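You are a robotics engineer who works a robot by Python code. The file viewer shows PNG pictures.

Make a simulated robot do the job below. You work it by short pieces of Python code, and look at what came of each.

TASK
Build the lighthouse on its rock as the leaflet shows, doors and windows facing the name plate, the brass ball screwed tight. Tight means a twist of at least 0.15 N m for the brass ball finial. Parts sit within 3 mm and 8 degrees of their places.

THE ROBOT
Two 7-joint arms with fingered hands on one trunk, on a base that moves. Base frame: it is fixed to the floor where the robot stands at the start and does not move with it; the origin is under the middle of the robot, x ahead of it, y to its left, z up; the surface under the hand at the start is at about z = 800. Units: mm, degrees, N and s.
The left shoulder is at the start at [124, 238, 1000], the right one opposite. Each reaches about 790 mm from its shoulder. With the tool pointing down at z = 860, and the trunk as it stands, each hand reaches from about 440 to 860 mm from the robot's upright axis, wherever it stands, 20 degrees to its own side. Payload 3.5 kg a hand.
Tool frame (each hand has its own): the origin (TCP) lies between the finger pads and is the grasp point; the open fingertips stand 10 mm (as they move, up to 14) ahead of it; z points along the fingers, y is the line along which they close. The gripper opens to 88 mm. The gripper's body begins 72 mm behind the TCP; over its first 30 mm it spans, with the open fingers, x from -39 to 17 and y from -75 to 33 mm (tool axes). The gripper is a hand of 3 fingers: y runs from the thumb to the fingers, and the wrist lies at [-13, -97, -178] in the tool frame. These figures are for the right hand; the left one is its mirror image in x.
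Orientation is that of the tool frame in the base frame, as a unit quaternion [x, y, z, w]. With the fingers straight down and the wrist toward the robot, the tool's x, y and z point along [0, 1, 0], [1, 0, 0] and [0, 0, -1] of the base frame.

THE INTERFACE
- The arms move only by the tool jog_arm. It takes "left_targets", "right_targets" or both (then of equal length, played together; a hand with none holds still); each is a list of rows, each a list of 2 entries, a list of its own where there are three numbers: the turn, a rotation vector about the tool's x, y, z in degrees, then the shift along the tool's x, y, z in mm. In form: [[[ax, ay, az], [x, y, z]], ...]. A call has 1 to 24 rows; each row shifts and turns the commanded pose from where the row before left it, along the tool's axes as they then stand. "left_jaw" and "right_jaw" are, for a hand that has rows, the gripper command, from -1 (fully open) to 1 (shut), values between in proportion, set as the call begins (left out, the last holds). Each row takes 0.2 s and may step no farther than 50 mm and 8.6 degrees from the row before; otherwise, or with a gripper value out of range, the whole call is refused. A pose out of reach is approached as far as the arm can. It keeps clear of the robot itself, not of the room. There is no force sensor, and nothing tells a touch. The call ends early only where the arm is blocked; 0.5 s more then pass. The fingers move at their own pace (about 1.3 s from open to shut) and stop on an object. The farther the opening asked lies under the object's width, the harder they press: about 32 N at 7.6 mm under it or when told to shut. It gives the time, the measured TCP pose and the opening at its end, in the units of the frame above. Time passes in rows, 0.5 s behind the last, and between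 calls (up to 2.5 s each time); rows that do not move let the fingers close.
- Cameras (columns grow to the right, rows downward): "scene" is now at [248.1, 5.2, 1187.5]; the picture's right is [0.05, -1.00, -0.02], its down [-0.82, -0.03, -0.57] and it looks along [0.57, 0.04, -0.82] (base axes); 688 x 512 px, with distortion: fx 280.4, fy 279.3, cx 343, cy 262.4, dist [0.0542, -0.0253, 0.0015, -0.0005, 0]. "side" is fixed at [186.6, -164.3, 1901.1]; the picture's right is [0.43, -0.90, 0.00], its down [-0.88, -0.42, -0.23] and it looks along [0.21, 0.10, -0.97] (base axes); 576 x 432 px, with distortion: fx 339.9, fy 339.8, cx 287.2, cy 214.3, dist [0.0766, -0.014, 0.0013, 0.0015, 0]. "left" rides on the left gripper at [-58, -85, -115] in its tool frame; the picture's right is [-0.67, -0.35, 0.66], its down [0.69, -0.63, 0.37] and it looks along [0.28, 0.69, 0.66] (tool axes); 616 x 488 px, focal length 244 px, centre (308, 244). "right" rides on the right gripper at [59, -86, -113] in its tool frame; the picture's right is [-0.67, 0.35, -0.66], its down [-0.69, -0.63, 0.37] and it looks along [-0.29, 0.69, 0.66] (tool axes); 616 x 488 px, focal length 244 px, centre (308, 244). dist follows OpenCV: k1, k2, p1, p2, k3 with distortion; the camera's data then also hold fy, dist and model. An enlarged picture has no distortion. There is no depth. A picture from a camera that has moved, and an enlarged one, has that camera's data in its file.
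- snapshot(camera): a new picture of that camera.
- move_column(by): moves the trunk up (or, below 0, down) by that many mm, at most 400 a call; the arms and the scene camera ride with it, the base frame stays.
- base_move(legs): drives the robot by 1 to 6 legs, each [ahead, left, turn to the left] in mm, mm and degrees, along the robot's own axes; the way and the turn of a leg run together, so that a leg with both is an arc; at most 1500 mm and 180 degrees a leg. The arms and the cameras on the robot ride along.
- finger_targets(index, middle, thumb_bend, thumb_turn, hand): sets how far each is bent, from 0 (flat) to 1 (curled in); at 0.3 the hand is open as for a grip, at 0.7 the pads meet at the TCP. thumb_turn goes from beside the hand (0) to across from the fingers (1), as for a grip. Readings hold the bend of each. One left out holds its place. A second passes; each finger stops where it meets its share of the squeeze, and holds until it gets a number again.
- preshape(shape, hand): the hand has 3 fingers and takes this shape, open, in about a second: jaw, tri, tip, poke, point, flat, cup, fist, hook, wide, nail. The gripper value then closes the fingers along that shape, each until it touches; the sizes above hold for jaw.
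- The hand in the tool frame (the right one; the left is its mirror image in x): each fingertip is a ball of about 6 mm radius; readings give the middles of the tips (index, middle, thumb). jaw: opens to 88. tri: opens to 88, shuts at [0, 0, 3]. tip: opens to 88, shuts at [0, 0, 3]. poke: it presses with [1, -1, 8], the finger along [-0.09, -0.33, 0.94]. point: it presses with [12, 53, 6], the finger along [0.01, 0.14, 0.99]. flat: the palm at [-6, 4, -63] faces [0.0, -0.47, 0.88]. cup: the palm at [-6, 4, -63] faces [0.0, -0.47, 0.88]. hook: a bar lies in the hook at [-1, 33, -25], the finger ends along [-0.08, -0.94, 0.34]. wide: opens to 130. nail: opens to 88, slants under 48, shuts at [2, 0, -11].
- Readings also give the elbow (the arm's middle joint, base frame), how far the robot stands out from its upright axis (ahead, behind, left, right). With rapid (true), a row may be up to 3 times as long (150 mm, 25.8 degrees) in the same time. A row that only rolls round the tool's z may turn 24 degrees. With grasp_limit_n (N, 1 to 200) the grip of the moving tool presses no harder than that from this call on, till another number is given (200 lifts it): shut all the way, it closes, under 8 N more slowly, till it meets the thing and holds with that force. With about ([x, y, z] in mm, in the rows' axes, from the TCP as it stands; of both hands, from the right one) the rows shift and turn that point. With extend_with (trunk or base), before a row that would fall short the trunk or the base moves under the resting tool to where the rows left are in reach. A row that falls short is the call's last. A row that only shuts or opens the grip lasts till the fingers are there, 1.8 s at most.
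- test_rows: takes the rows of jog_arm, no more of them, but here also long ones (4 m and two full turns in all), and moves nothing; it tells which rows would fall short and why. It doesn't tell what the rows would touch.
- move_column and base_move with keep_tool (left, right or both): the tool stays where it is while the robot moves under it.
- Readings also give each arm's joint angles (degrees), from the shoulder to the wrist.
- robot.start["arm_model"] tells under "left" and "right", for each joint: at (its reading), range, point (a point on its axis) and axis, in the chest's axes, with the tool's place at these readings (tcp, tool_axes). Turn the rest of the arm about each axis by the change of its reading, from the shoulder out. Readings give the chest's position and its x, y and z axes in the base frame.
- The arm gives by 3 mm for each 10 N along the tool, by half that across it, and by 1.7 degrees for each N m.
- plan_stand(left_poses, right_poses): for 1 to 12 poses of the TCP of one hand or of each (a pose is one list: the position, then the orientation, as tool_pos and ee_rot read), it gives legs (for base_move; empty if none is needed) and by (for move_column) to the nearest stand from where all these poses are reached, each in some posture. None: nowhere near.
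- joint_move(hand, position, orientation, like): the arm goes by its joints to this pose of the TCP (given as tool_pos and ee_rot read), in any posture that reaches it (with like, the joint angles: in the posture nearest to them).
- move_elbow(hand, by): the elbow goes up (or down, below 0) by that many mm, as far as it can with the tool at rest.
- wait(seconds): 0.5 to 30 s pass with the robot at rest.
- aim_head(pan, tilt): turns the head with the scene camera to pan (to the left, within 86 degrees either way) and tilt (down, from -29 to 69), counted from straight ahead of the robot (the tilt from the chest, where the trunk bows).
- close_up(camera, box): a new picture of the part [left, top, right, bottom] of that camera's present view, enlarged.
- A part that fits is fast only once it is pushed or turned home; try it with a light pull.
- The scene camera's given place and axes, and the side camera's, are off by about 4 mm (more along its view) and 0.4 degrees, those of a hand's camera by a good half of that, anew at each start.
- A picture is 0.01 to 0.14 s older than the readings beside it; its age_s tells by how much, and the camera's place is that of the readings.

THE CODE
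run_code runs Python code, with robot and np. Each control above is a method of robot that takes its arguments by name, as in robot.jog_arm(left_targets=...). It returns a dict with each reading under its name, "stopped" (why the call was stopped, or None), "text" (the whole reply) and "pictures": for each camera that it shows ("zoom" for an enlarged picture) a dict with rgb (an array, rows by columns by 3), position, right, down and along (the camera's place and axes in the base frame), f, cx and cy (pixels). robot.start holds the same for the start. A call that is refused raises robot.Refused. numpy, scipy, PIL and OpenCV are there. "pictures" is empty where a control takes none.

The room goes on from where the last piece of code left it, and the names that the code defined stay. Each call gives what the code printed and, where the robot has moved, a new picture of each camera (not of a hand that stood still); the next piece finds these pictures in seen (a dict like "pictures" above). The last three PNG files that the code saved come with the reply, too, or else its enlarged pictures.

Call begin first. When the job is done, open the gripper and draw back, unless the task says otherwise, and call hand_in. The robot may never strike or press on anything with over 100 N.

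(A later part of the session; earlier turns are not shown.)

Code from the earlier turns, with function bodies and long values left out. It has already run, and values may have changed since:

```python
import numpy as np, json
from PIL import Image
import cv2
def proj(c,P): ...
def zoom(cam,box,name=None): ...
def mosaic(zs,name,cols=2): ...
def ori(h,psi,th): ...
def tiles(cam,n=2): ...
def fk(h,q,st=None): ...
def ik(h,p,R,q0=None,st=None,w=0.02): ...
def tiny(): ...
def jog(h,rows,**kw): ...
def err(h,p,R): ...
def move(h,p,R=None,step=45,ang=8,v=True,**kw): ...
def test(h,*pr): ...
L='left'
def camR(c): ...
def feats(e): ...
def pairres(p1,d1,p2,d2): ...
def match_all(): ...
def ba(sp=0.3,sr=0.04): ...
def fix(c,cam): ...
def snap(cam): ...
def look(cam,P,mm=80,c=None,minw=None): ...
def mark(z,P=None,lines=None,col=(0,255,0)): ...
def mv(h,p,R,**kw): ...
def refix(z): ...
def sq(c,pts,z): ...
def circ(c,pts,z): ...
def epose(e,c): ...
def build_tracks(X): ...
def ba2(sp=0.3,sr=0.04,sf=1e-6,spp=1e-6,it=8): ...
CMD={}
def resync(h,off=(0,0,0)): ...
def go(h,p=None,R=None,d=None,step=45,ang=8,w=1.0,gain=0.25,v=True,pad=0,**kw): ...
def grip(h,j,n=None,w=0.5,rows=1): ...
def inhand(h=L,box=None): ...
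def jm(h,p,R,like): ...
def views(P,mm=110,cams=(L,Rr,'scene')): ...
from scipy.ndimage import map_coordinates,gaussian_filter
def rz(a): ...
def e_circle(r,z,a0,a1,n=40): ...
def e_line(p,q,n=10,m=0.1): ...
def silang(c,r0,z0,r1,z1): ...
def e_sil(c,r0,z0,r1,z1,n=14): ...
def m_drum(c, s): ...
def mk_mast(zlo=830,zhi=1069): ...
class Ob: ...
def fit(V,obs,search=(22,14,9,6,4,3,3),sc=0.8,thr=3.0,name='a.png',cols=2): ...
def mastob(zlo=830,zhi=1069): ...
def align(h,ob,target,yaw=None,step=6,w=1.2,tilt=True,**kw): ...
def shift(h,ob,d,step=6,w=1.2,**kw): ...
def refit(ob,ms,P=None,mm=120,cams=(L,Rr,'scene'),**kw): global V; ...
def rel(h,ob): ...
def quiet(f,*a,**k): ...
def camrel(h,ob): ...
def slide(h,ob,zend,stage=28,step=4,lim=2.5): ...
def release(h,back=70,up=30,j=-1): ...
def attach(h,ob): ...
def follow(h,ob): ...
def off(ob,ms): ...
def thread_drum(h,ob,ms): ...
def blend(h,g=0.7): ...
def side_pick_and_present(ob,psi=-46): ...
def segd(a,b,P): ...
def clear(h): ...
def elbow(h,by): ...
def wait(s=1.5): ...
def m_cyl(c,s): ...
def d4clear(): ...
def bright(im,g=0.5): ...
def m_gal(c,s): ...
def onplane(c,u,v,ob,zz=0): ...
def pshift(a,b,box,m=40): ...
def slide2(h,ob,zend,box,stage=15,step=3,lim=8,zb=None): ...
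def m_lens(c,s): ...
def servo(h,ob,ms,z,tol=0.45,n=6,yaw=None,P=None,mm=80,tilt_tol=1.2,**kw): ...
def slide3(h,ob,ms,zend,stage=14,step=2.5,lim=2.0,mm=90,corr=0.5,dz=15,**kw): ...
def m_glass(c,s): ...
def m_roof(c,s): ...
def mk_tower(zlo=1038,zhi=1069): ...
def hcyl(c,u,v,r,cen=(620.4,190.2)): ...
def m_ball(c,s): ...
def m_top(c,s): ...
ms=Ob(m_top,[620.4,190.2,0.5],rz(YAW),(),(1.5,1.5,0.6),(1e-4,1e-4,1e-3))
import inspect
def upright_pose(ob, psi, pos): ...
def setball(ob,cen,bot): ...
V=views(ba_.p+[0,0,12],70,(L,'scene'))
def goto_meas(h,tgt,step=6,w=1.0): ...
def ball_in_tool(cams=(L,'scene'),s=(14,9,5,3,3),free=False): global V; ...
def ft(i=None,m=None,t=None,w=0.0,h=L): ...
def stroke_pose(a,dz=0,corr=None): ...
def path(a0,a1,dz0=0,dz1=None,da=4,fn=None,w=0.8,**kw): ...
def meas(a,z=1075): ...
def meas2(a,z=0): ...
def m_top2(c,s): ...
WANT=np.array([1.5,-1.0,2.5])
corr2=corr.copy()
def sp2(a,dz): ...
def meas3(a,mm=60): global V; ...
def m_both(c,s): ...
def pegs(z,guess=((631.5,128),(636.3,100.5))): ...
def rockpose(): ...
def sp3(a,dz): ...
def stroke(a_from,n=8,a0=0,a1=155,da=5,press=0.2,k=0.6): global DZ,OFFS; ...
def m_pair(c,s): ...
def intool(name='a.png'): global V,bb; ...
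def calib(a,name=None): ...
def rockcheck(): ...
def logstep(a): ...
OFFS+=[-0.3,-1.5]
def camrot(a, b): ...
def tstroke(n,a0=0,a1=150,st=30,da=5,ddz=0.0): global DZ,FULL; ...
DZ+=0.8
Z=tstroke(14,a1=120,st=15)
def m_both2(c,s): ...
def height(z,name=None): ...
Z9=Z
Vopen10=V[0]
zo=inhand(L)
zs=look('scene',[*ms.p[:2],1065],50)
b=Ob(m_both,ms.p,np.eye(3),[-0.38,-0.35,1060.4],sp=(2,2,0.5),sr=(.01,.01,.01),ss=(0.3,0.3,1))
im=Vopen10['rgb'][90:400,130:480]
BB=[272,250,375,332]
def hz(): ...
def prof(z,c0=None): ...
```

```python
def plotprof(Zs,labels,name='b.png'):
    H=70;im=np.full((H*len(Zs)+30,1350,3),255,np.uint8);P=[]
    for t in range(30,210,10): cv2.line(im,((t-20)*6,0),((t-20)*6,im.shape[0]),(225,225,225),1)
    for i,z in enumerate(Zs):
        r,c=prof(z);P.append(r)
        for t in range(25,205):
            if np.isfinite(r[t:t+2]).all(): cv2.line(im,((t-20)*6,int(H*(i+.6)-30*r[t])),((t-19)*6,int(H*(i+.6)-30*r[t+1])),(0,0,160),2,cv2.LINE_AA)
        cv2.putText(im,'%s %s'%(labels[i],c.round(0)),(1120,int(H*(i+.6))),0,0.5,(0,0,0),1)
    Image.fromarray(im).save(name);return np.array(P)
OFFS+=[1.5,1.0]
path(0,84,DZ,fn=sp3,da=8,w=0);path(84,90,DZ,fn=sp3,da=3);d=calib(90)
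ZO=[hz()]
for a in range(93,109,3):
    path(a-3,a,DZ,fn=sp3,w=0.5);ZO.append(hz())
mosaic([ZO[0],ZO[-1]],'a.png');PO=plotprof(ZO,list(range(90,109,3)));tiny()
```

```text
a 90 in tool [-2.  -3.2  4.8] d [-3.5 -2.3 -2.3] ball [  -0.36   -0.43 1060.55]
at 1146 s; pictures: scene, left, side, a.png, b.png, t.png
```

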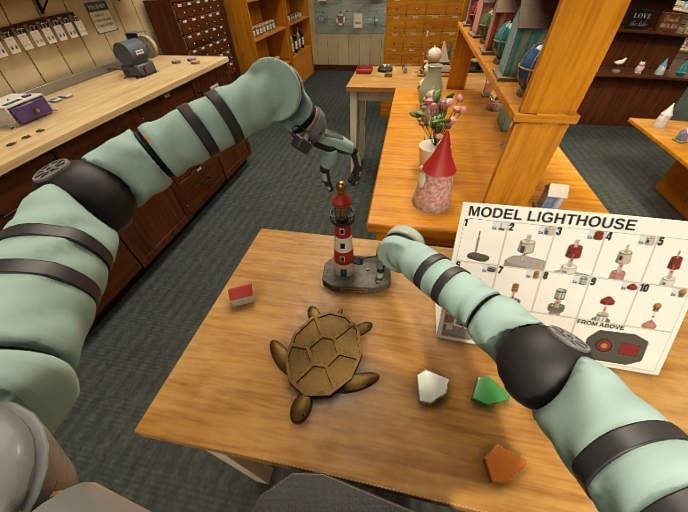

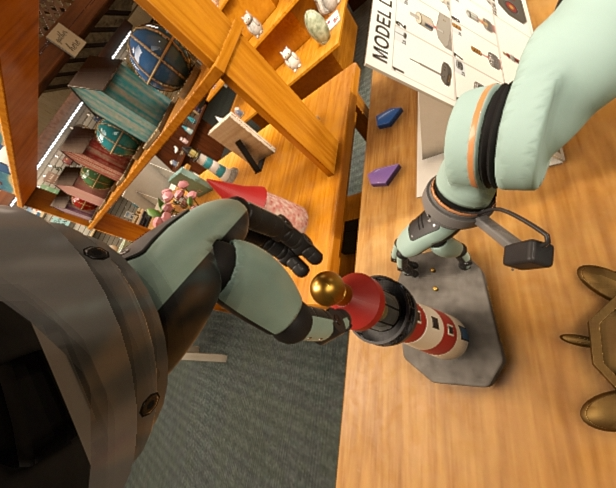

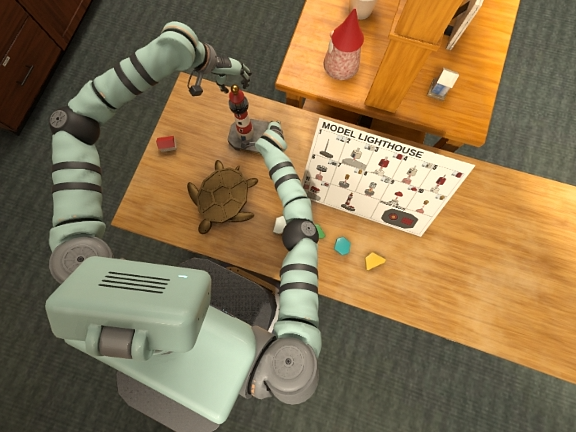

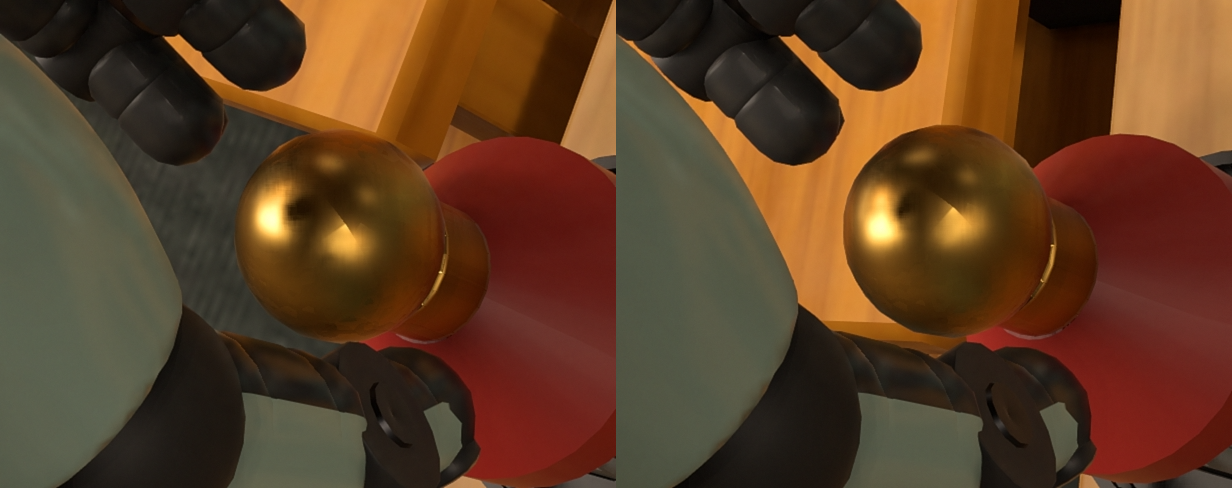

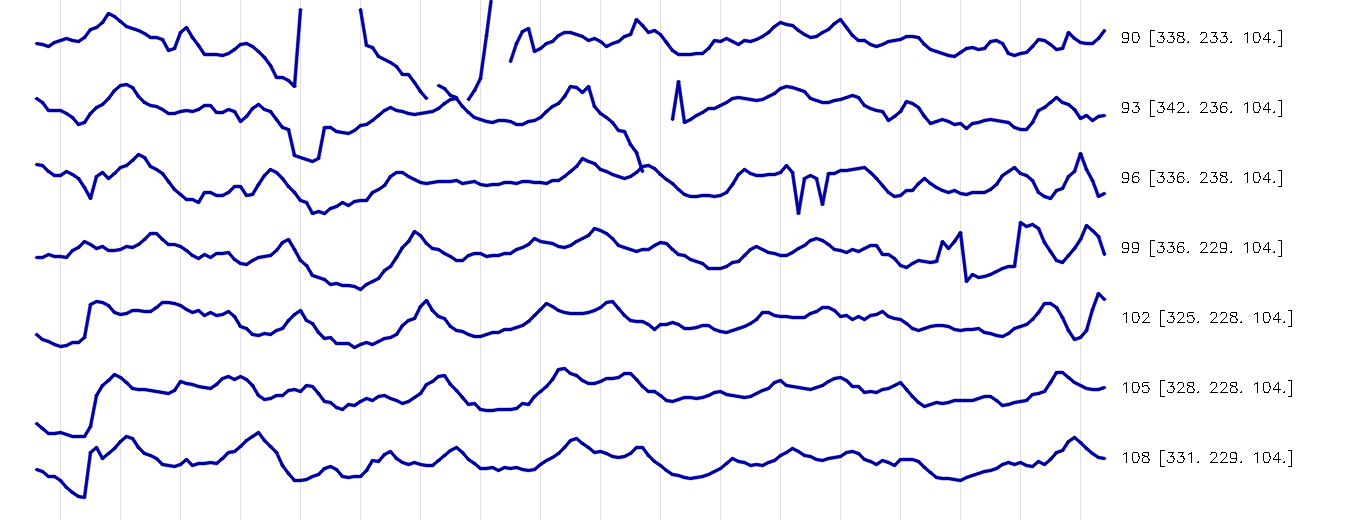

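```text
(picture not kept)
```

```python
OFFS+=[-2.6,-1.4];DZ-=1.2
path(108,96,DZ,fn=sp3,da=6,w=0);path(96,100,DZ,fn=sp3,da=3);d=calib(100)
def probe(n,a0,k=6,st=3):
    z0=hz();logstep('open');quiet(grip,L,1,n,w=0.6);ZG=[hz()];logstep(a0)
    for a in range(a0+st,a0+st*k+1,st):
        path(a-st,a,DZ,fn=sp3,w=0.5);ZG.append(hz());logstep(a)
    mosaic([ZG[0],ZG[-1]],'a.png');plotprof([z0]+ZG,['open']+list(range(a0,a0+st*k+1,st)));return ZG
ZG=probe(14,100);tiny()
```

```text
a 100 in tool [ 1.3 -1.   2. ] d [-0.1 -0.2  0.5] ball [  -0.5    -0.43 1060.69]
  a open err [-2.7  0.4 -0.4] rot [-0.25 -0.26  0.03] w 38.4 [[-4.3, 24.8, 2.8], [9.0, 25.5, 3.1], [1.0, -25.8, 2.0]]
  a 100 err [-2.6  0.5 -0.9] rot [-0.25 -0.26  0.03] w 16.8 [[-5.4, 14.2, 4.4], [8.3, 11.8, 2.7], [0.5, -15.5, 3.0]]
  a 103 err [-0.2  1.  -1.4] rot [-0.16 -0.2   0.1 ] w 15.2 [[-3.7, 13.0, 3.3], [8.3, 11.8, 2.7], [-1.0, -15.4, 3.1]]
  a 106 err [-0.2  1.1 -1.3] rot [-0.16 -0.2   0.13] w 15.1 [[-3.9, 12.6, 4.5], [8.3, 11.8, 2.7], [-1.0, -15.4, 3.1]]
  a 109 err [-2.8  0.3  0.1] rot [-0.21 -0.09  0.31] w 15.3 [[-5.1, 12.7, 3.2], [8.8, 12.8, 2.8], [0.3, -15.5, 2.3]]
  a 112 err [-1.6 -0.3  0.2] rot [-0.32 -0.13 -0.08] w 15.6 [[-5.3, 12.4, 3.2], [8.5, 11.2, 3.2], [0.7, -15.8, 1.4]]
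  a 115 err [-1.3 -0.   0.1] rot [-0.27 -0.59  0.13] w 16.1 [[-4.5, 12.7, 2.5], [8.5, 11.2, 3.2], [-1.0, -14.9, 2.8]]
  a 118 err [-1.2  0.2 -0. ] rot [-0.36 -0.36  0.09] w 16.4 [[-5.0, 13.1, 3.6], [8.5, 11.2, 3.2], [-1.0, -14.9, 2.8]]
at 1157 s; pictures: scene, left, side, a.png, b.png, t.png
```

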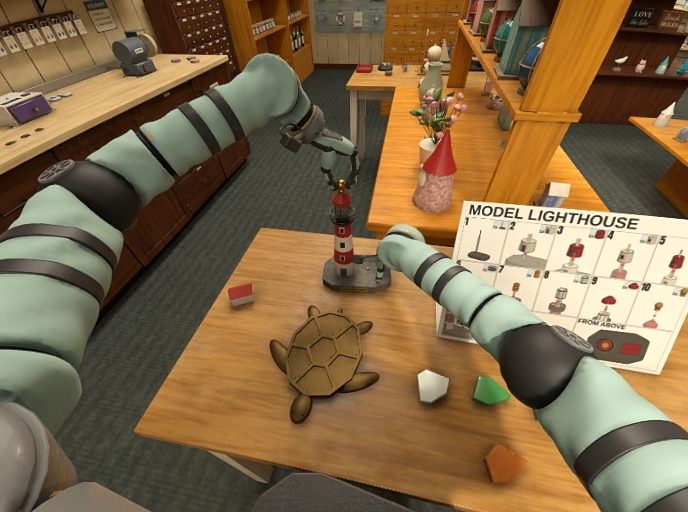

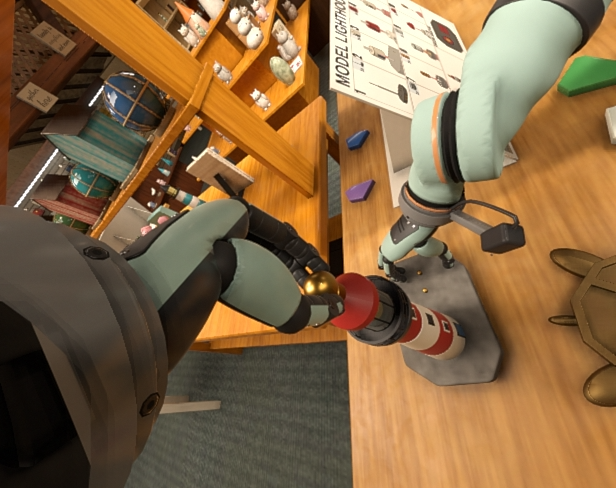

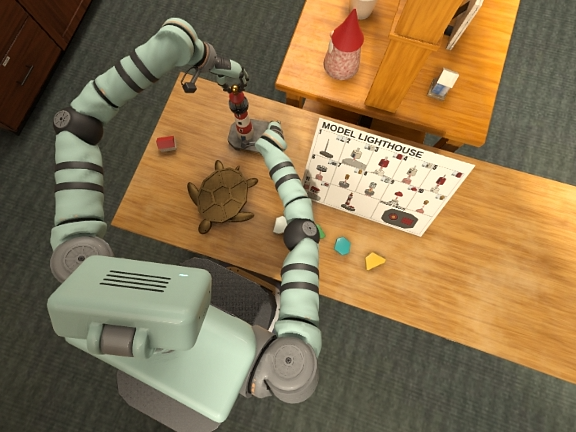

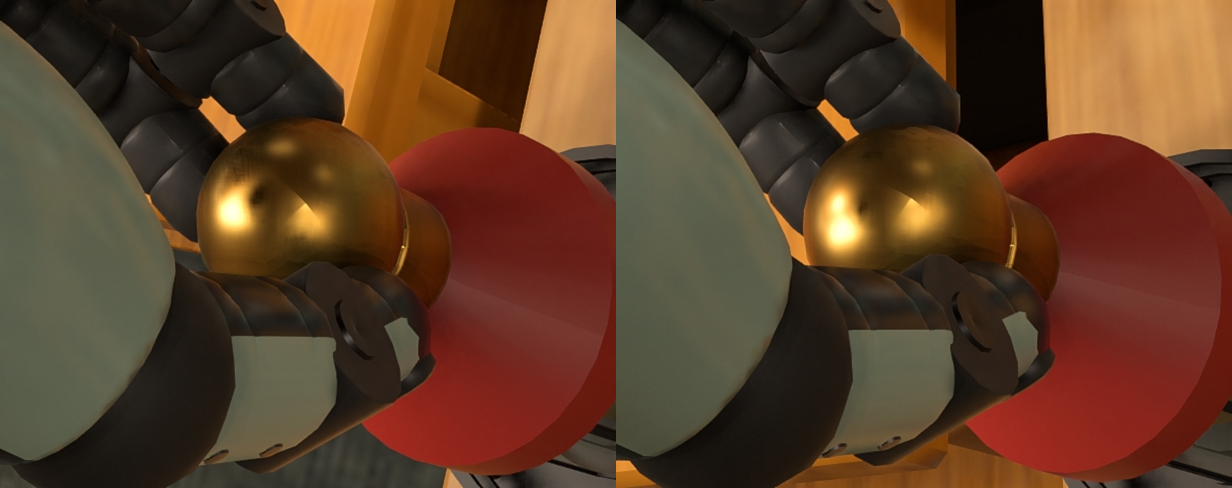

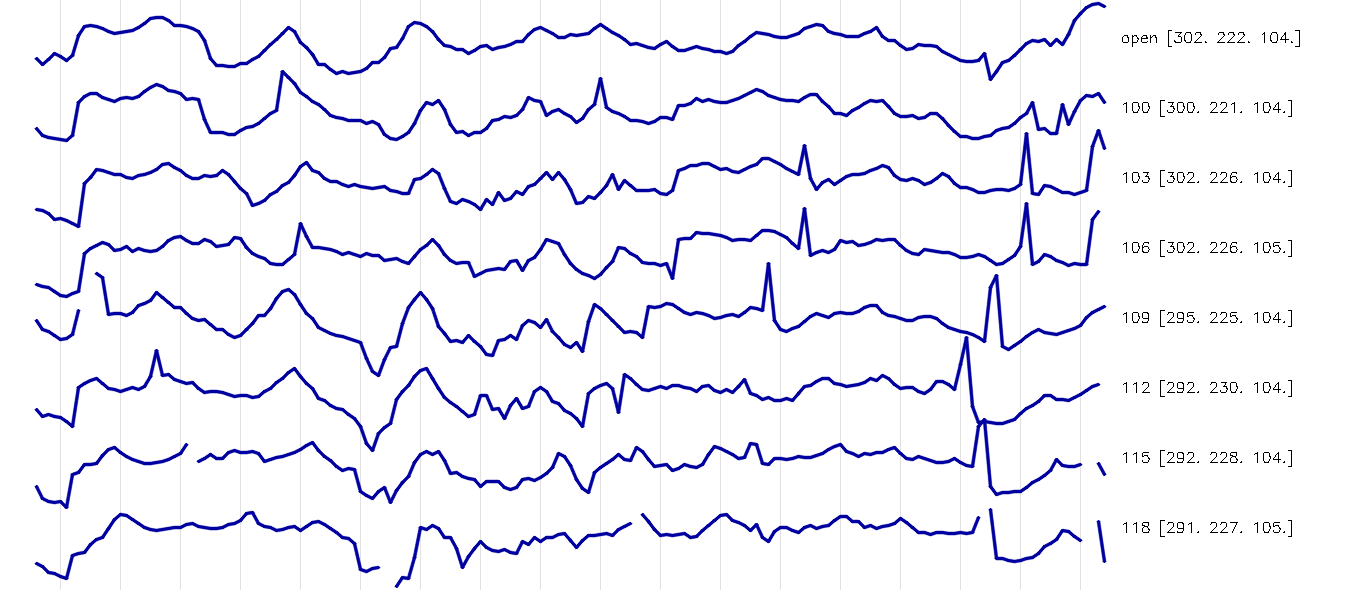

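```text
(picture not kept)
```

```python
def reset(a_from,a0=100):
    quiet(grip,L,0.15,w=0.3);path(a_from,a0-4,DZ,fn=sp3,da=6,w=0);path(a0-4,a0,DZ,fn=sp3,da=3);return calib(a0)
reset(118)
ZG=probe(24,100,k=8,st=3);tiny();rockcheck()
```

```text
a 100 in tool [-0.  -0.1  3.5] d [-0.1 -1.8 -1. ] ball [  -0.4    -0.36 1060.57]
  a open err [-2.5  2.2  0.9] rot [-0.25 -0.26 -0.08] w 37.4 [[-5.2, 23.6, 3.1], [10.5, 24.2, 2.5], [-1.1, -25.7, 2.0]]
  a 100 err [-2.1  1.2 -1. ] rot [-0.15 -0.21 -0.08] w 12.4 [[-7.0, 12.4, 3.1], [8.3, 12.1, 4.2], [-0.6, -13.9, 1.6]]
  a 103 err [-1.8  1.3 -0.2] rot [-0.26 -0.25 -0.05] w 12.3 [[-7.6, 10.7, 1.9], [8.3, 12.1, 4.2], [-0.6, -13.9, 1.6]]
  a 106 err [-1.9  1.5 -0.2] rot [-0.31 -0.14 -0.07] w 12.3 [[-8.4, 12.5, 2.7], [7.9, 11.2, 3.7], [-1.2, -14.2, 1.7]]
  a 109 err [-1.8  0.8 -1.5] rot [ 0.04 -0.11 -0.1 ] w 12.2 [[-8.4, 12.5, 2.7], [7.9, 11.2, 3.7], [-2.3, -14.7, 2.7]]
  a 112 err [-2.1  0.2 -1.7] rot [-0.11 -0.04  0.07] w 12.3 [[-2.5, 13.3, 2.4], [8.9, 9.9, 3.0], [-3.9, -13.8, 2.3]]
  a 115 err [-1.8  0.3 -1.7] rot [-0.22 -0.08 -0.12] w 12.6 [[-2.5, 13.3, 2.4], [9.3, 10.9, 2.9], [0.0, -13.9, 2.6]]
  a 118 err [-0.9  0.  -1.5] rot [-0.18 -0.18 -0.02] w 12.7 [[-2.5, 13.3, 2.4], [8.8, 12.2, 4.1], [1.0, -13.8, 1.9]]
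  a 121 err [-2.   1.1 -2.4] rot [-0.3  -0.57  0.08] w 12.7 [[-2.0, 11.5, 2.7], [8.8, 12.2, 4.1], [1.7, -13.9, 2.7]]
  a 124 err [-2.5  1.8 -1.6] rot [-0.35 -0.45 -0.26] w 12.1 [[-3.2, 11.7, 4.0], [11.2, 11.9, 2.6], [1.7, -13.9, 2.7]]
   pegs [[632.5, 137.2], [637.6, 111.2]] yaw 11.2
at 1174 s; pictures: scene, left, side, a.png, b.png, t.png
```

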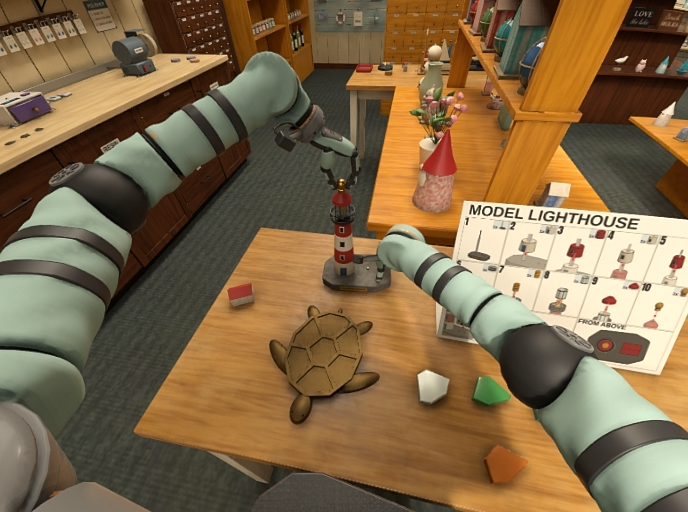

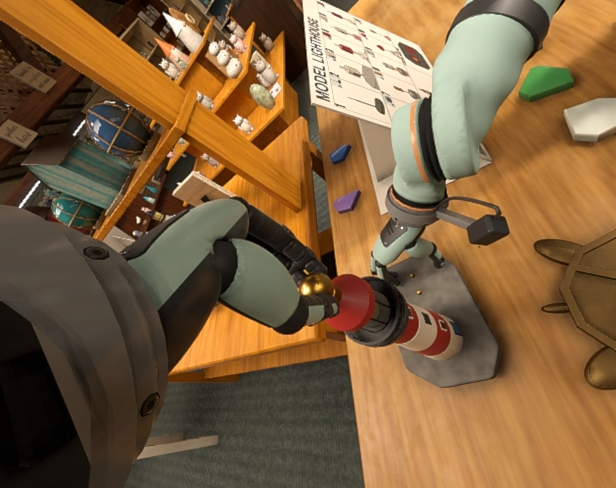

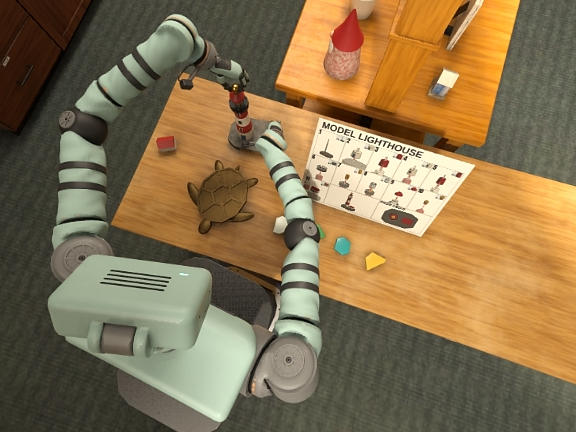

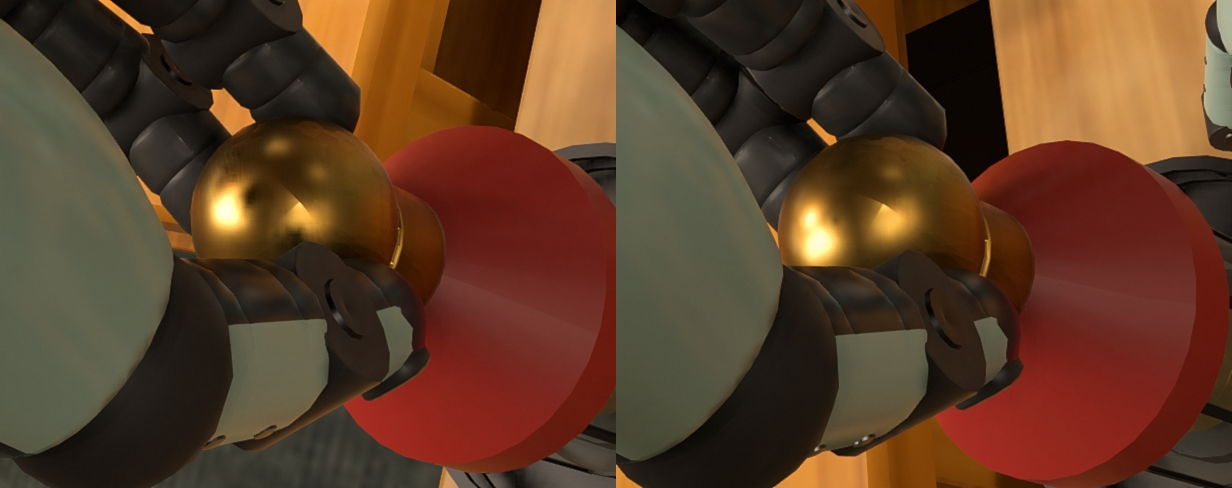

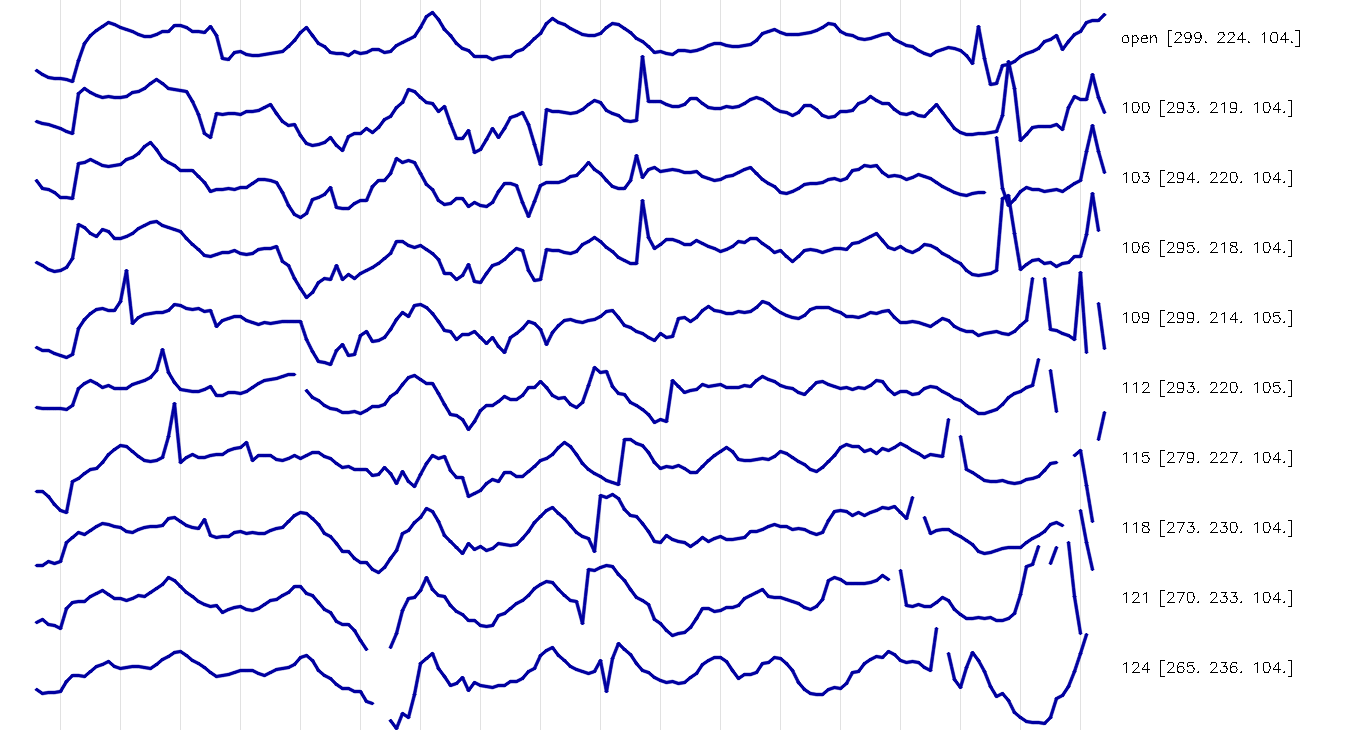

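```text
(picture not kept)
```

```python
quiet(grip,L,0.15,w=0.3);calib(124)
path(124,-4,DZ,fn=sp3,da=8,w=0);path(-4,0,DZ,fn=sp3);d=calib(0)
if np.linalg.norm(d[:2])>1.5:
    corr2[0,1:3]-=0.7*d[:2];path(0,0,DZ,fn=sp3);d=calib(0)
Z=tstroke(18,a1=135,st=15);mosaic([z['rgb'][150:488,130:520] for z in Z[1:]],'a.png',3);mosaic(V,'b.png');tiny()
```

```text
a 124 in tool [ 3.5 -2.8  1.7] d [0.8 2.6 0.8] ball [  -0.55   -0.3  1060.61]
a 0 in tool [-0.9 -0.6  2.5] d [ 2.3 -0.6 -0. ] ball [  -0.08   -0.7  1060.7 ]
a 0 in tool [-0.3 -1.1  3.5] d [ 1.6 -0.9 -1. ] ball [  -0.19   -0.62 1060.61]
  a open err [-1.5  0.8  1.6] rot [-0.21 -0.42  0.04] w 38.2 [[-5.3, 24.2, 2.6], [9.0, 24.8, 3.5], [1.4, -25.0, 2.0]]
  a 0 err [-1.4  0.7  0.3] rot [-0.21 -0.42 -0.07] w 14.0 [[-3.7, 11.7, 3.3], [10.1, 10.5, 3.1], [0.0, -17.5, 1.9]]
  a 15.0 err [-1.6  1.9 -0.5] rot [ 0.24 -0.33  0.01] w 12.1 [[-7.2, 11.1, 2.7], [8.9, 9.3, 3.4], [-0.4, -16.1, 2.2]]
  a 30.0 err [-1.3  1.7 -0.6] rot [ 0.2  -0.11 -0.28] w 11.3 [[-5.7, 11.9, 4.5], [9.3, 9.3, 3.1], [-0.6, -15.0, 2.0]]
  a 45.0 err [-1.6  2.  -0.7] rot [ 0.08 -0.48 -0.21] w 11.4 [[-4.8, 13.0, 4.2], [9.3, 9.3, 3.1], [-1.3, -14.3, 1.6]]
  a 60.0 err [-1.1  2.   0.2] rot [ 0.08 -0.08  0.11] w 11.9 [[-5.3, 12.0, 4.0], [9.3, 9.3, 3.1], [-1.3, -14.3, 1.6]]
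  a 75.0 err [-2.3  1.8 -0.6] rot [-0.1  -0.24 -0.14] w 10.8 [[-8.6, 11.3, 4.1], [9.0, 11.1, 3.4], [0.6, -14.6, 1.7]]
  a 90.0 err [-1.   1.8 -1.4] rot [-0.01 -0.41  0.09] w 11.7 [[-7.7, 11.3, 2.4], [9.6, 10.3, 4.0], [-0.1, -14.9, 1.7]]
  a 105.0 err [-2.8  1.8 -1.2] rot [-0.01 -0.51  0.05] w 7.8 [[-9.4, 6.0, 2.8], [9.0, 10.9, 5.7], [-2.0, -12.8, 2.0]]
  a 120.0 err [-2.3  2.4 -1. ] rot [-0.26 -0.32 -0.09] w 7.8 [[-9.4, 6.0, 2.8], [7.3, 10.4, 5.0], [-2.0, -13.8, 2.3]]
  a 135.0 err [-1.6  1.9 -1.6] rot [-0.26 -0.51  0.04] w 7.4 [[-7.6, 7.2, 2.9], [9.0, 10.6, 5.3], [-2.3, -12.3, 2.3]]
   pegs [[630.6, 137.7], [636.1, 111.8]] yaw 11.9
  a open err [-2.4  0.8 -0.1] rot [-0.26 -0.51  0.04] w 36.4 [[-5.0, 23.2, 3.2], [8.5, 25.2, 3.1], [-0.1, -24.7, 2.7]]
spring-back (array([-0.18,  0.11, -0.03]), 191, 436)
a 135 in tool [ 3.1 -1.1  1.1] d [1.5 0.6 1.4] ball [  -0.63   -0.3  1060.78]
at 1202 s; pictures: scene, left, side, a.png, b.png, t.png
```

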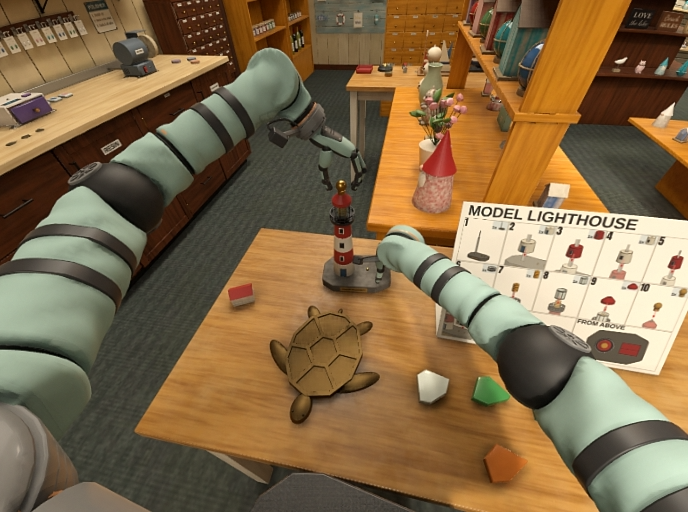

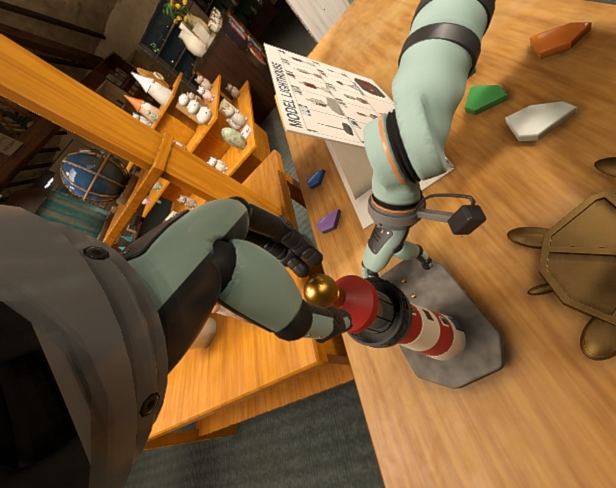

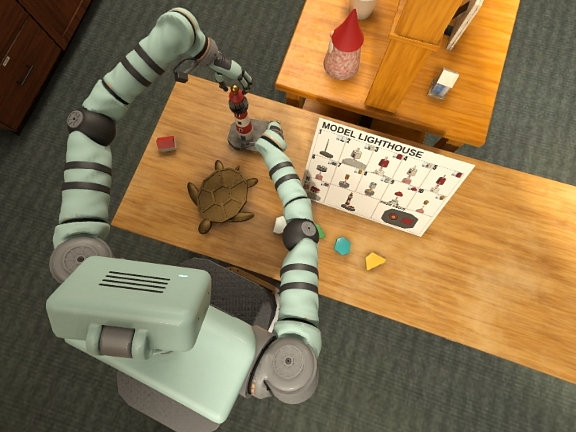

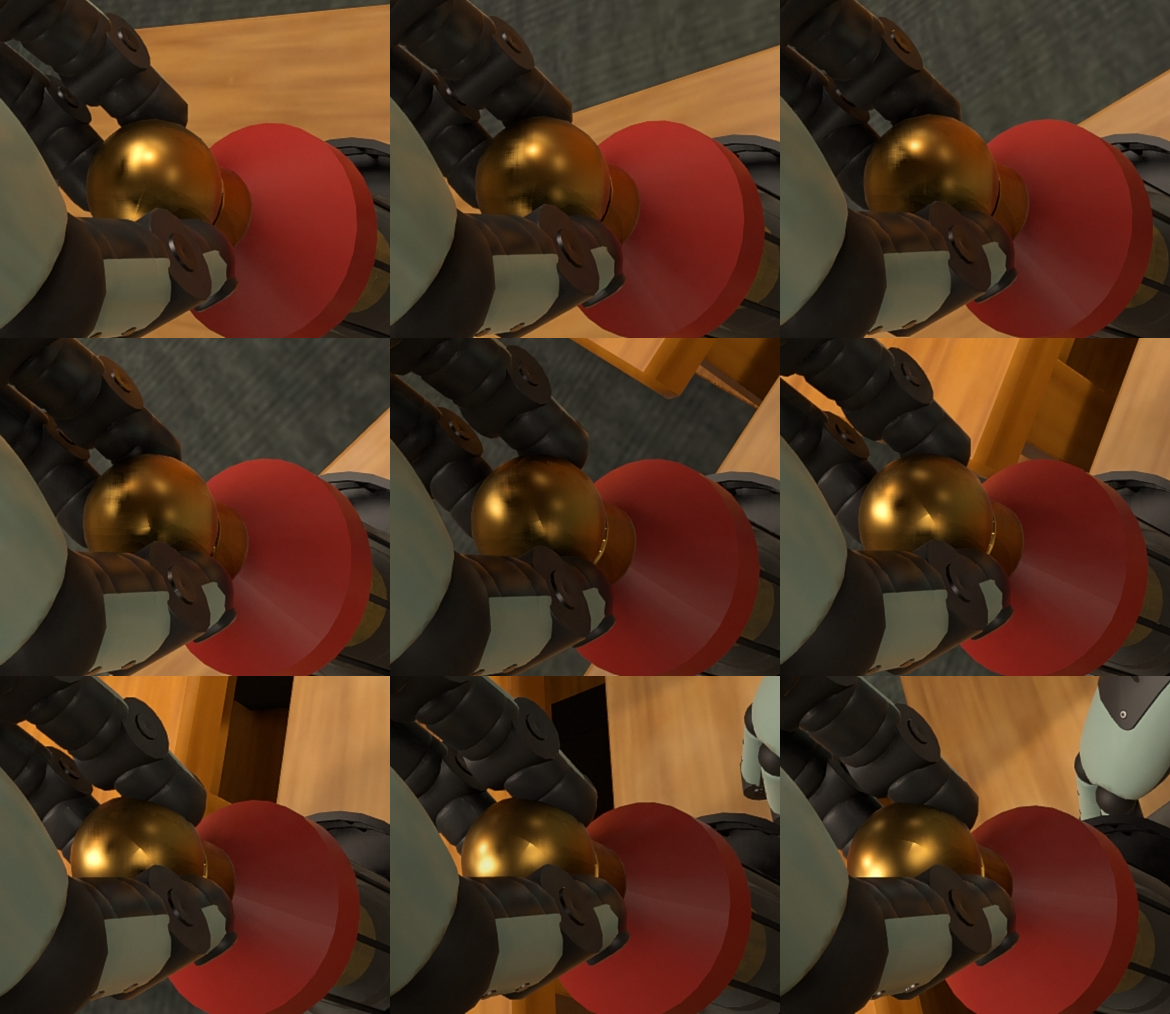

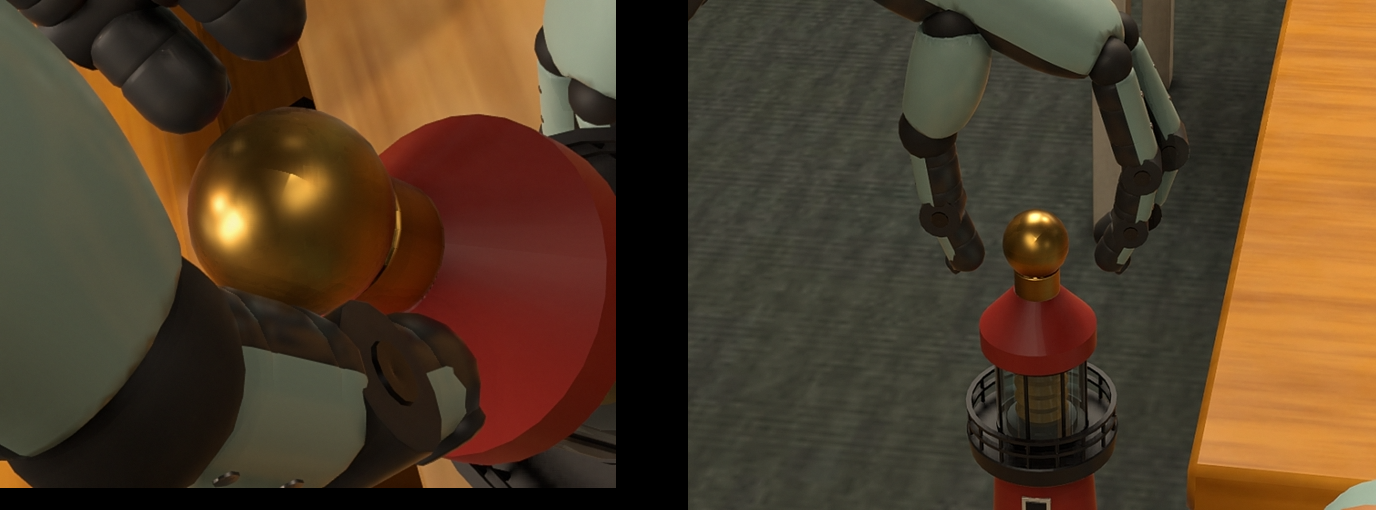

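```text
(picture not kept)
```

```python
from scipy.spatial import ConvexHull
def synth(z,c,ph,nr,ns=24,r=11.3):
    # c: circle in the picture; place the sphere along that ray
    d=(c[0]+.5-z['cx'])/z['f']*z['right']+(c[1]+.5-z['cy'])/z['f']*z['down']+z['along'];C=z['position']+d/np.linalg.norm(d)*(r*z['f']/c[2])
    th=np.pi*np.arange(1,nr)/nr;p=np.radians(ph+360/ns*np.arange(ns))
    P=np.vstack([np.c_[np.sin(t)*np.cos(p),np.sin(t)*np.sin(p),np.full(ns,np.cos(t))] for t in th]+[[[0,0,1],[0,0,-1]]])*r+C
    u=proj(z,P)-.5;H=ConvexHull(u);eq=H.equations;a=np.radians(np.arange(360));D=np.c_[np.cos(a),-np.sin(a)]
    num=-(eq[:,:2]@c[:2]+eq[:,2]);den=D@eq[:,:2].T;return np.where(den>1e-6,num/np.maximum(den,1e-6),1e9).min(1)
def hp_(r,ok):
    f=gaussian_filter(np.where(ok,r,0),10)/np.maximum(gaussian_filter(ok*1.0,10),1e-3);return np.where(ok,r-f,0)
def phase(z,nrs=(12,),ns=24,v=False,pr=None):
    r,c=pr or prof(z);ok=np.isfinite(r)&(abs(np.nan_to_num(r))<1.0);m=hp_(np.nan_to_num(r),ok);out=[]
    for nr in nrs:
        S=[]
        for ph in np.arange(0,360/ns,0.5):
            s=hp_(gaussian_filter(synth(z,c,ph,nr,ns),1.0),ok);S.append((m@s)/np.sqrt((m@m)*(s@s)))
        out.append((nr,np.argmax(S)*0.5,round(max(S),2)))
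    return out
for z in ZO[3:]: print(phase(z,nrs=(10,11,12,13,14,16,18)))
```

```text
[(10, np.float64(10.5), np.float64(0.46)), (11, np.float64(11.0), np.float64(-0.19)), (12, np.float64(11.5), np.float64(0.45)), (13, np.float64(9.5), np.float64(0.37)), (14, np.float64(11.0), np.float64(0.23)), (16, np.float64(11.0), np.float64(0.46)), (18, np.float64(11.5), np.float64(0.25))]
[(10, np.float64(11.0), np.float64(0.33)), (11, np.float64(11.0), np.float64(-0.22)), (12, np.float64(11.0), np.float64(0.59)), (13, np.float64(11.0), np.float64(0.24)), (14, np.float64(11.0), np.float64(0.1)), (16, np.float64(10.5), np.float64(0.41)), (18, np.float64(11.0), np.float64(0.27))]
[(10, np.float64(10.0), np.float64(0.53)), (11, np.float64(9.0), np.float64(-0.35)), (12, np.float64(10.0), np.float64(0.57)), (13, np.float64(11.0), np.float64(0.44)), (14, np.float64(11.0), np.float64(0.02)), (16, np.float64(10.0), np.float64(0.59)), (18, np.float64(10.0), np.float64(0.39))]
[(10, np.float64(11.0), np.float64(0.53)), (11, np.float64(10.0), np.float64(-0.34)), (12, np.float64(10.5), np.float64(0.58)), (13, np.float64(10.5), np.float64(0.46)), (14, np.float64(10.5), np.float64(0.34)), (16, np.float64(10.0), np.float64(0.56)), (18, np.float64(11.0), np.float64(0.33))]
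at 1202 s; pictures: none, as the robot has not moved
```

```python
def ph(z):
    pr=prof(z);o=phase(z,nrs=(10,12,16),pr=pr);a=np.array([x[1] for x in o]);w=np.array([max(x[2],0) for x in o])
    return round(float(np.angle((w*np.exp(2j*np.pi*a/15)).sum())*15/2/np.pi%15),1),round(float(w.mean()),2)
print('24 N probe, ball phase at 100..124:',[ph(z) for z in ZG])
path(135,96,DZ,fn=sp3,da=6,w=0);path(96,102,DZ,fn=sp3,da=3);d=calib(102)
print('open',ph(hz()))
def nudge(n,a0,a1,da=3,back=True):
    quiet(grip,L,1,n,w=0.5);p0=ph(hz());path(a0,a1,DZ,fn=sp3,da=da,w=0.0);e1=err(L,*CMD[L])[1][2];wait(0.5);p1=ph(hz());f0=snap(L);logstep(a1)
    quiet(grip,L,0.15,w=0.6);f1=snap(L);p2=ph(hz());sb=camrot(f0,f1)[0]
    if back: path(a1,a0-4,DZ,fn=sp3,da=6,w=0);path(a0-4,a0,DZ,fn=sp3,da=3)
    print('N',n,'turn',a1-a0,'gripped',p0,'turned',p1,'let go',p2,'back',ph(hz()),'yaw lag %.2f'%e1,'spring',sb.round(2))
for k in range(3): nudge(12,102,108)
tiny()
```

```text
24 N probe, ball phase at 100..124: [(9.8, 0.35), (5.7, 0.34), (3.0, 0.35), (2.4, 0.43), (14.1, 0.51), (1.4, 0.39), (11.1, 0.47), (7.0, 0.48), (5.2, 0.36)]
a 102 in tool [4.3 0.3 1.6] d [2.8 1.5 0.9] ball [  -0.08   -0.3  1061.01]
open (11.9, 0.42)
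  a 108 err [-2.  -1.   0.4] rot [-0.21 -0.09 -0.08] w 15.4 [[-5.4, 12.8, 3.3], [10.5, 12.9, 2.6], [-1.6, -14.9, 1.9]]
N 12 turn 6 gripped (11.5, 0.21) turned (13.9, 0.35) let go (12.6, 0.46) back (11.7, 0.47) yaw lag -0.08 spring [-0.09 -0.02 -0.13]
  a 108 err [-3.   1.  -1.3] rot [-0.03 -0.51  0.18] w 13.7 [[-5.1, 11.6, 3.2], [10.2, 13.6, 2.9], [-0.4, -13.1, 1.7]]
N 12 turn 6 gripped (10.7, 0.16) turned (14.7, 0.37) let go (11.8, 0.39) back (11.0, 0.49) yaw lag 0.18 spring [-0.1  -0.05 -0.06]
  a 108 err [-2.9 -0.7  0.3] rot [-0.16 -0.2   0.03] w 15.8 [[-4.9, 13.7, 3.3], [9.4, 14.4, 3.9], [-1.1, -15.0, 3.4]]
N 12 turn 6 gripped (9.2, 0.09) turned (14.7, 0.18) let go (11.2, 0.38) back (11.9, 0.41) yaw lag 0.03 spring [-0.09 -0.02 -0.13]
at 1231 s; pictures: scene, left, side, t.png
```

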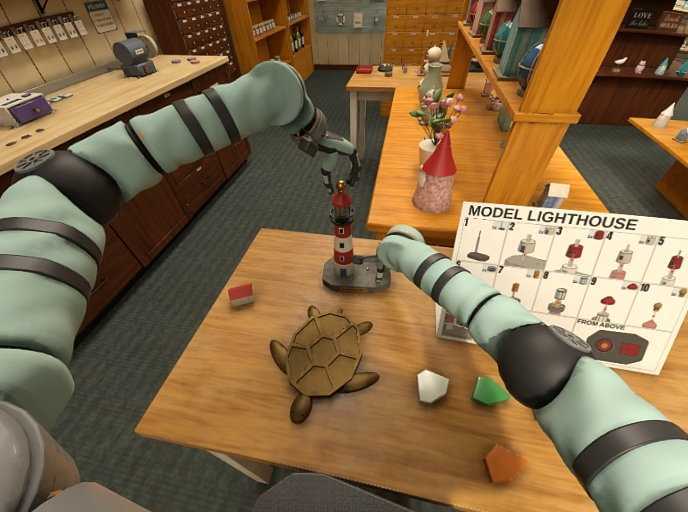

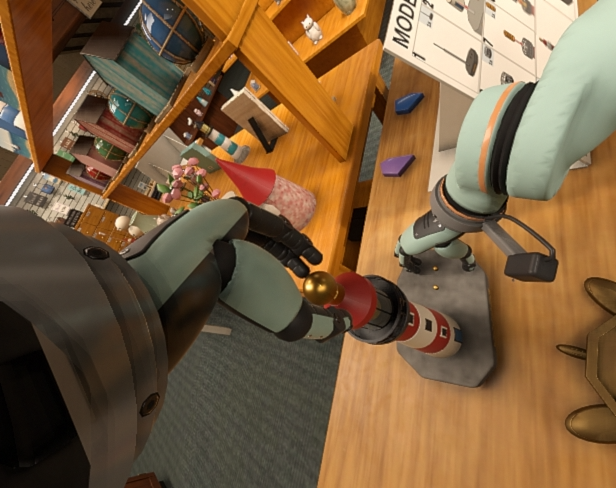

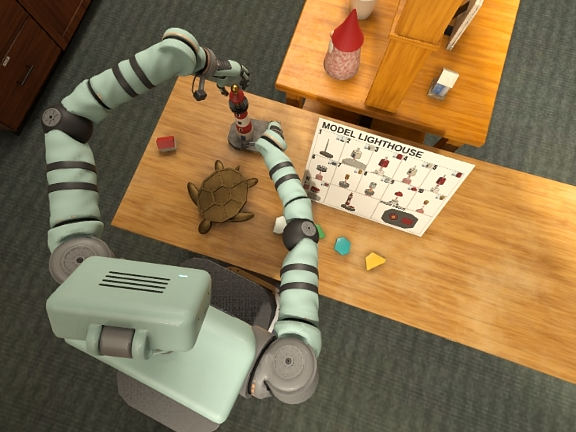

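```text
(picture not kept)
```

```python
def centre(a,tol=0.9):
    global OFFS,DZ
    for k in range(3):
        d=quiet(calib,a) if False else None
        c=intool(None);d=CMD[L][1]@(c-WANT)
        if np.linalg.norm(d[:2])<tol and abs(d[2])<1.3: break
        OFFS=OFFS+0.7*d[:2];DZ+=0.6*d[2];path(a,a,DZ,fn=sp3,w=0.6)
    print('  in tool',c.round(1))
for n in (18,18,24,24):
    centre(102);nudge(n,102,114)
rockcheck();tiny()
```

```text
in tool [ 1.9 -2.4  1.1]
  a 114 err [-4.1  0.5 -3.1] rot [-0.13 -0.29 -0.04] w 13.2 [[-5.4, 12.0, 2.4], [9.2, 11.8, 3.0], [-2.2, -11.9, 2.1]]
N 18 turn 12 gripped (11.1, 0.45) turned (10.5, 0.43) let go (11.5, 0.53) back (11.5, 0.48) yaw lag -0.04 spring [-0.14 -0.02 -0.1 ]
  in tool [-1.   0.9  2.9]
  a 114 err [-2.6  2.1 -2.3] rot [-0.21 -0.08  0.22] w 12.4 [[-6.2, 10.2, 2.6], [9.1, 12.6, 2.6], [-2.4, -12.9, 2.3]]
N 18 turn 12 gripped (12.1, 0.2) turned (9.4, 0.34) let go (10.4, 0.48) back (10.3, 0.42) yaw lag 0.22 spring [-0.11 -0.03 -0.11]
  in tool [1.6 0.4 2.6]
  a 114 err [-2.4  2.  -3.3] rot [ 0.01 -0.36 -0.25] w 14.0 [[-8.2, 11.0, 3.1], [9.0, 12.1, 2.6], [-3.0, -13.9, 1.5]]
N 24 turn 12 gripped (10.2, 0.39) turned (9.3, 0.41) let go (9.7, 0.55) back (10.1, 0.53) yaw lag -0.25 spring [-0.18  0.03 -0.19]
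  in tool [ 3.3 -2.   4.1]
  a 114 err [-4.1  1.4 -2. ] rot [-0.13 -0.3   0.11] w 12.9 [[-7.6, 9.7, 3.3], [8.6, 11.2, 3.6], [-2.2, -12.4, 1.8]]
N 24 turn 12 gripped (11.7, 0.24) turned (10.9, 0.28) let go (11.1, 0.52) back (10.7, 0.49) yaw lag -0.04 spring [-0.17  0.04 -0.23]
   pegs [[633.1, 137.5], [638.0, 111.5]] yaw 10.5
at 1279 s; pictures: scene, left, side, t.png
```

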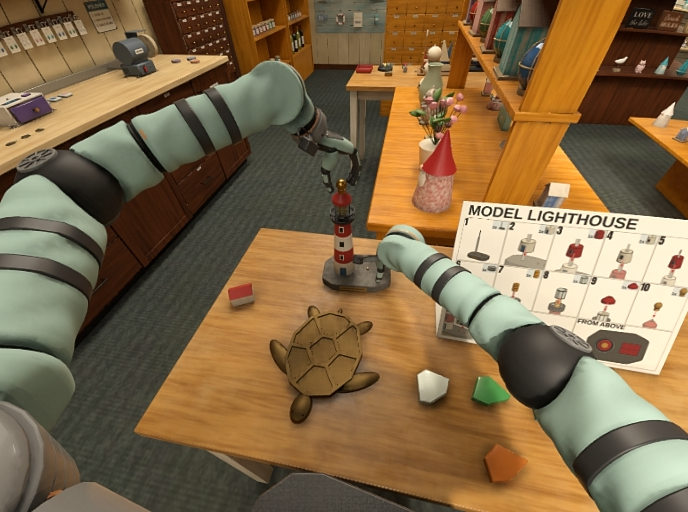

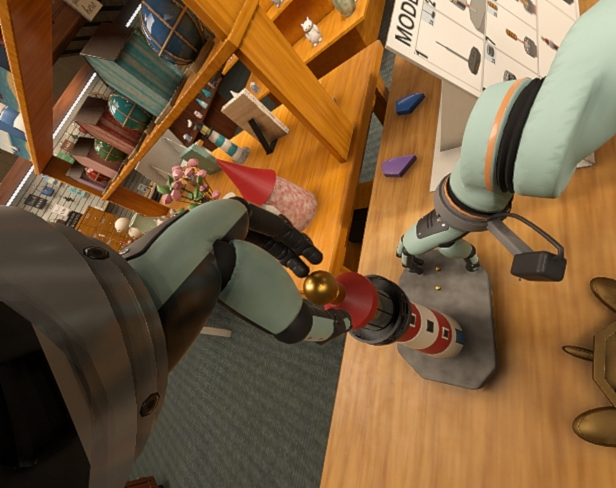

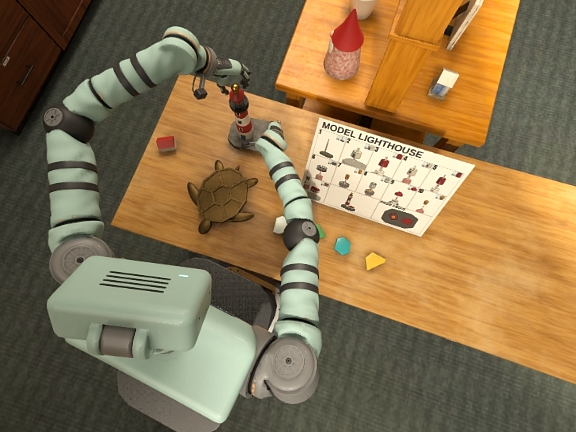

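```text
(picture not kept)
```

```python
for n,a1 in ((32,120),(32,130)):
    centre(102);nudge(n,102,a1)
rockcheck();tiny()
```

```text
in tool [ 2.6 -0.3  3.2]
  a 120 err [-2.8  0.4  1.5] rot [-0.08 -0.51  0.17] w 11.5 [[-5.9, 11.7, 3.2], [10.4, 10.6, 2.7], [-3.2, -12.7, 2.0]]
N 32 turn 18 gripped (11.5, 0.22) turned (8.7, 0.29) let go (8.7, 0.54) back (9.7, 0.44) yaw lag 0.17 spring [ 0.21  0.13 -0.37]
  in tool [0.2 0.1 4.3]
  a 130 err [-4.8 -2.8 -2.9] rot [-0.53 -0.24 -0.76] w 0.0 [[-4.4, -8.1, -2.0], [10.2, 4.9, 3.1], [2.7, 15.1, -8.4]]
N 32 turn 28 gripped (9.8, 0.18) turned (4.8, 0.48) let go (3.9, 0.54) back (4.2, 0.5) yaw lag -0.87 spring [ 0.2  -0.07  0.35]
   pegs [[632.8, 141.3], [634.9, 114.4]] yaw 4.6
at 1305 s; pictures: scene, side, t.png
```

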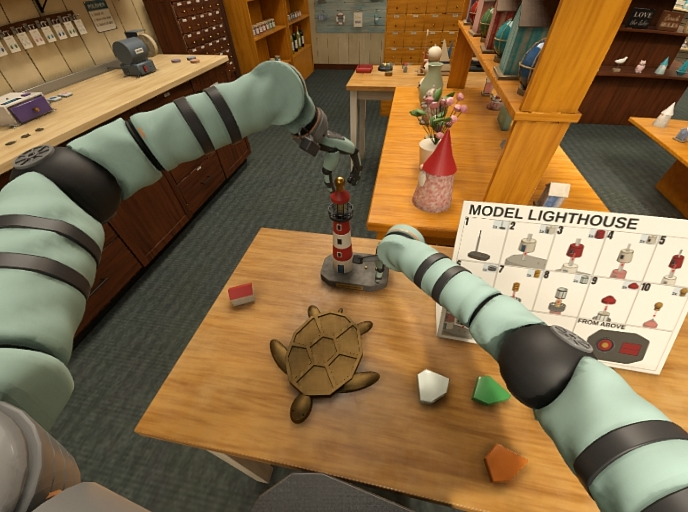

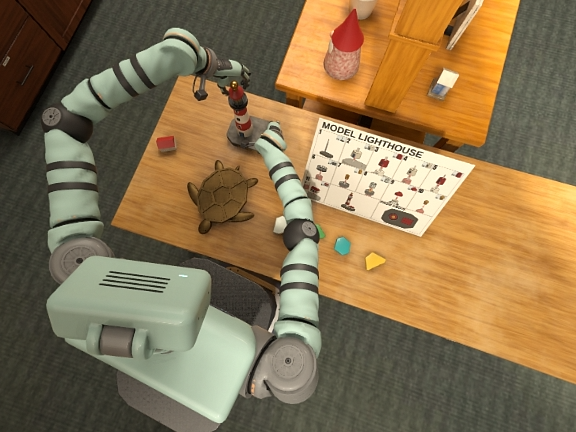

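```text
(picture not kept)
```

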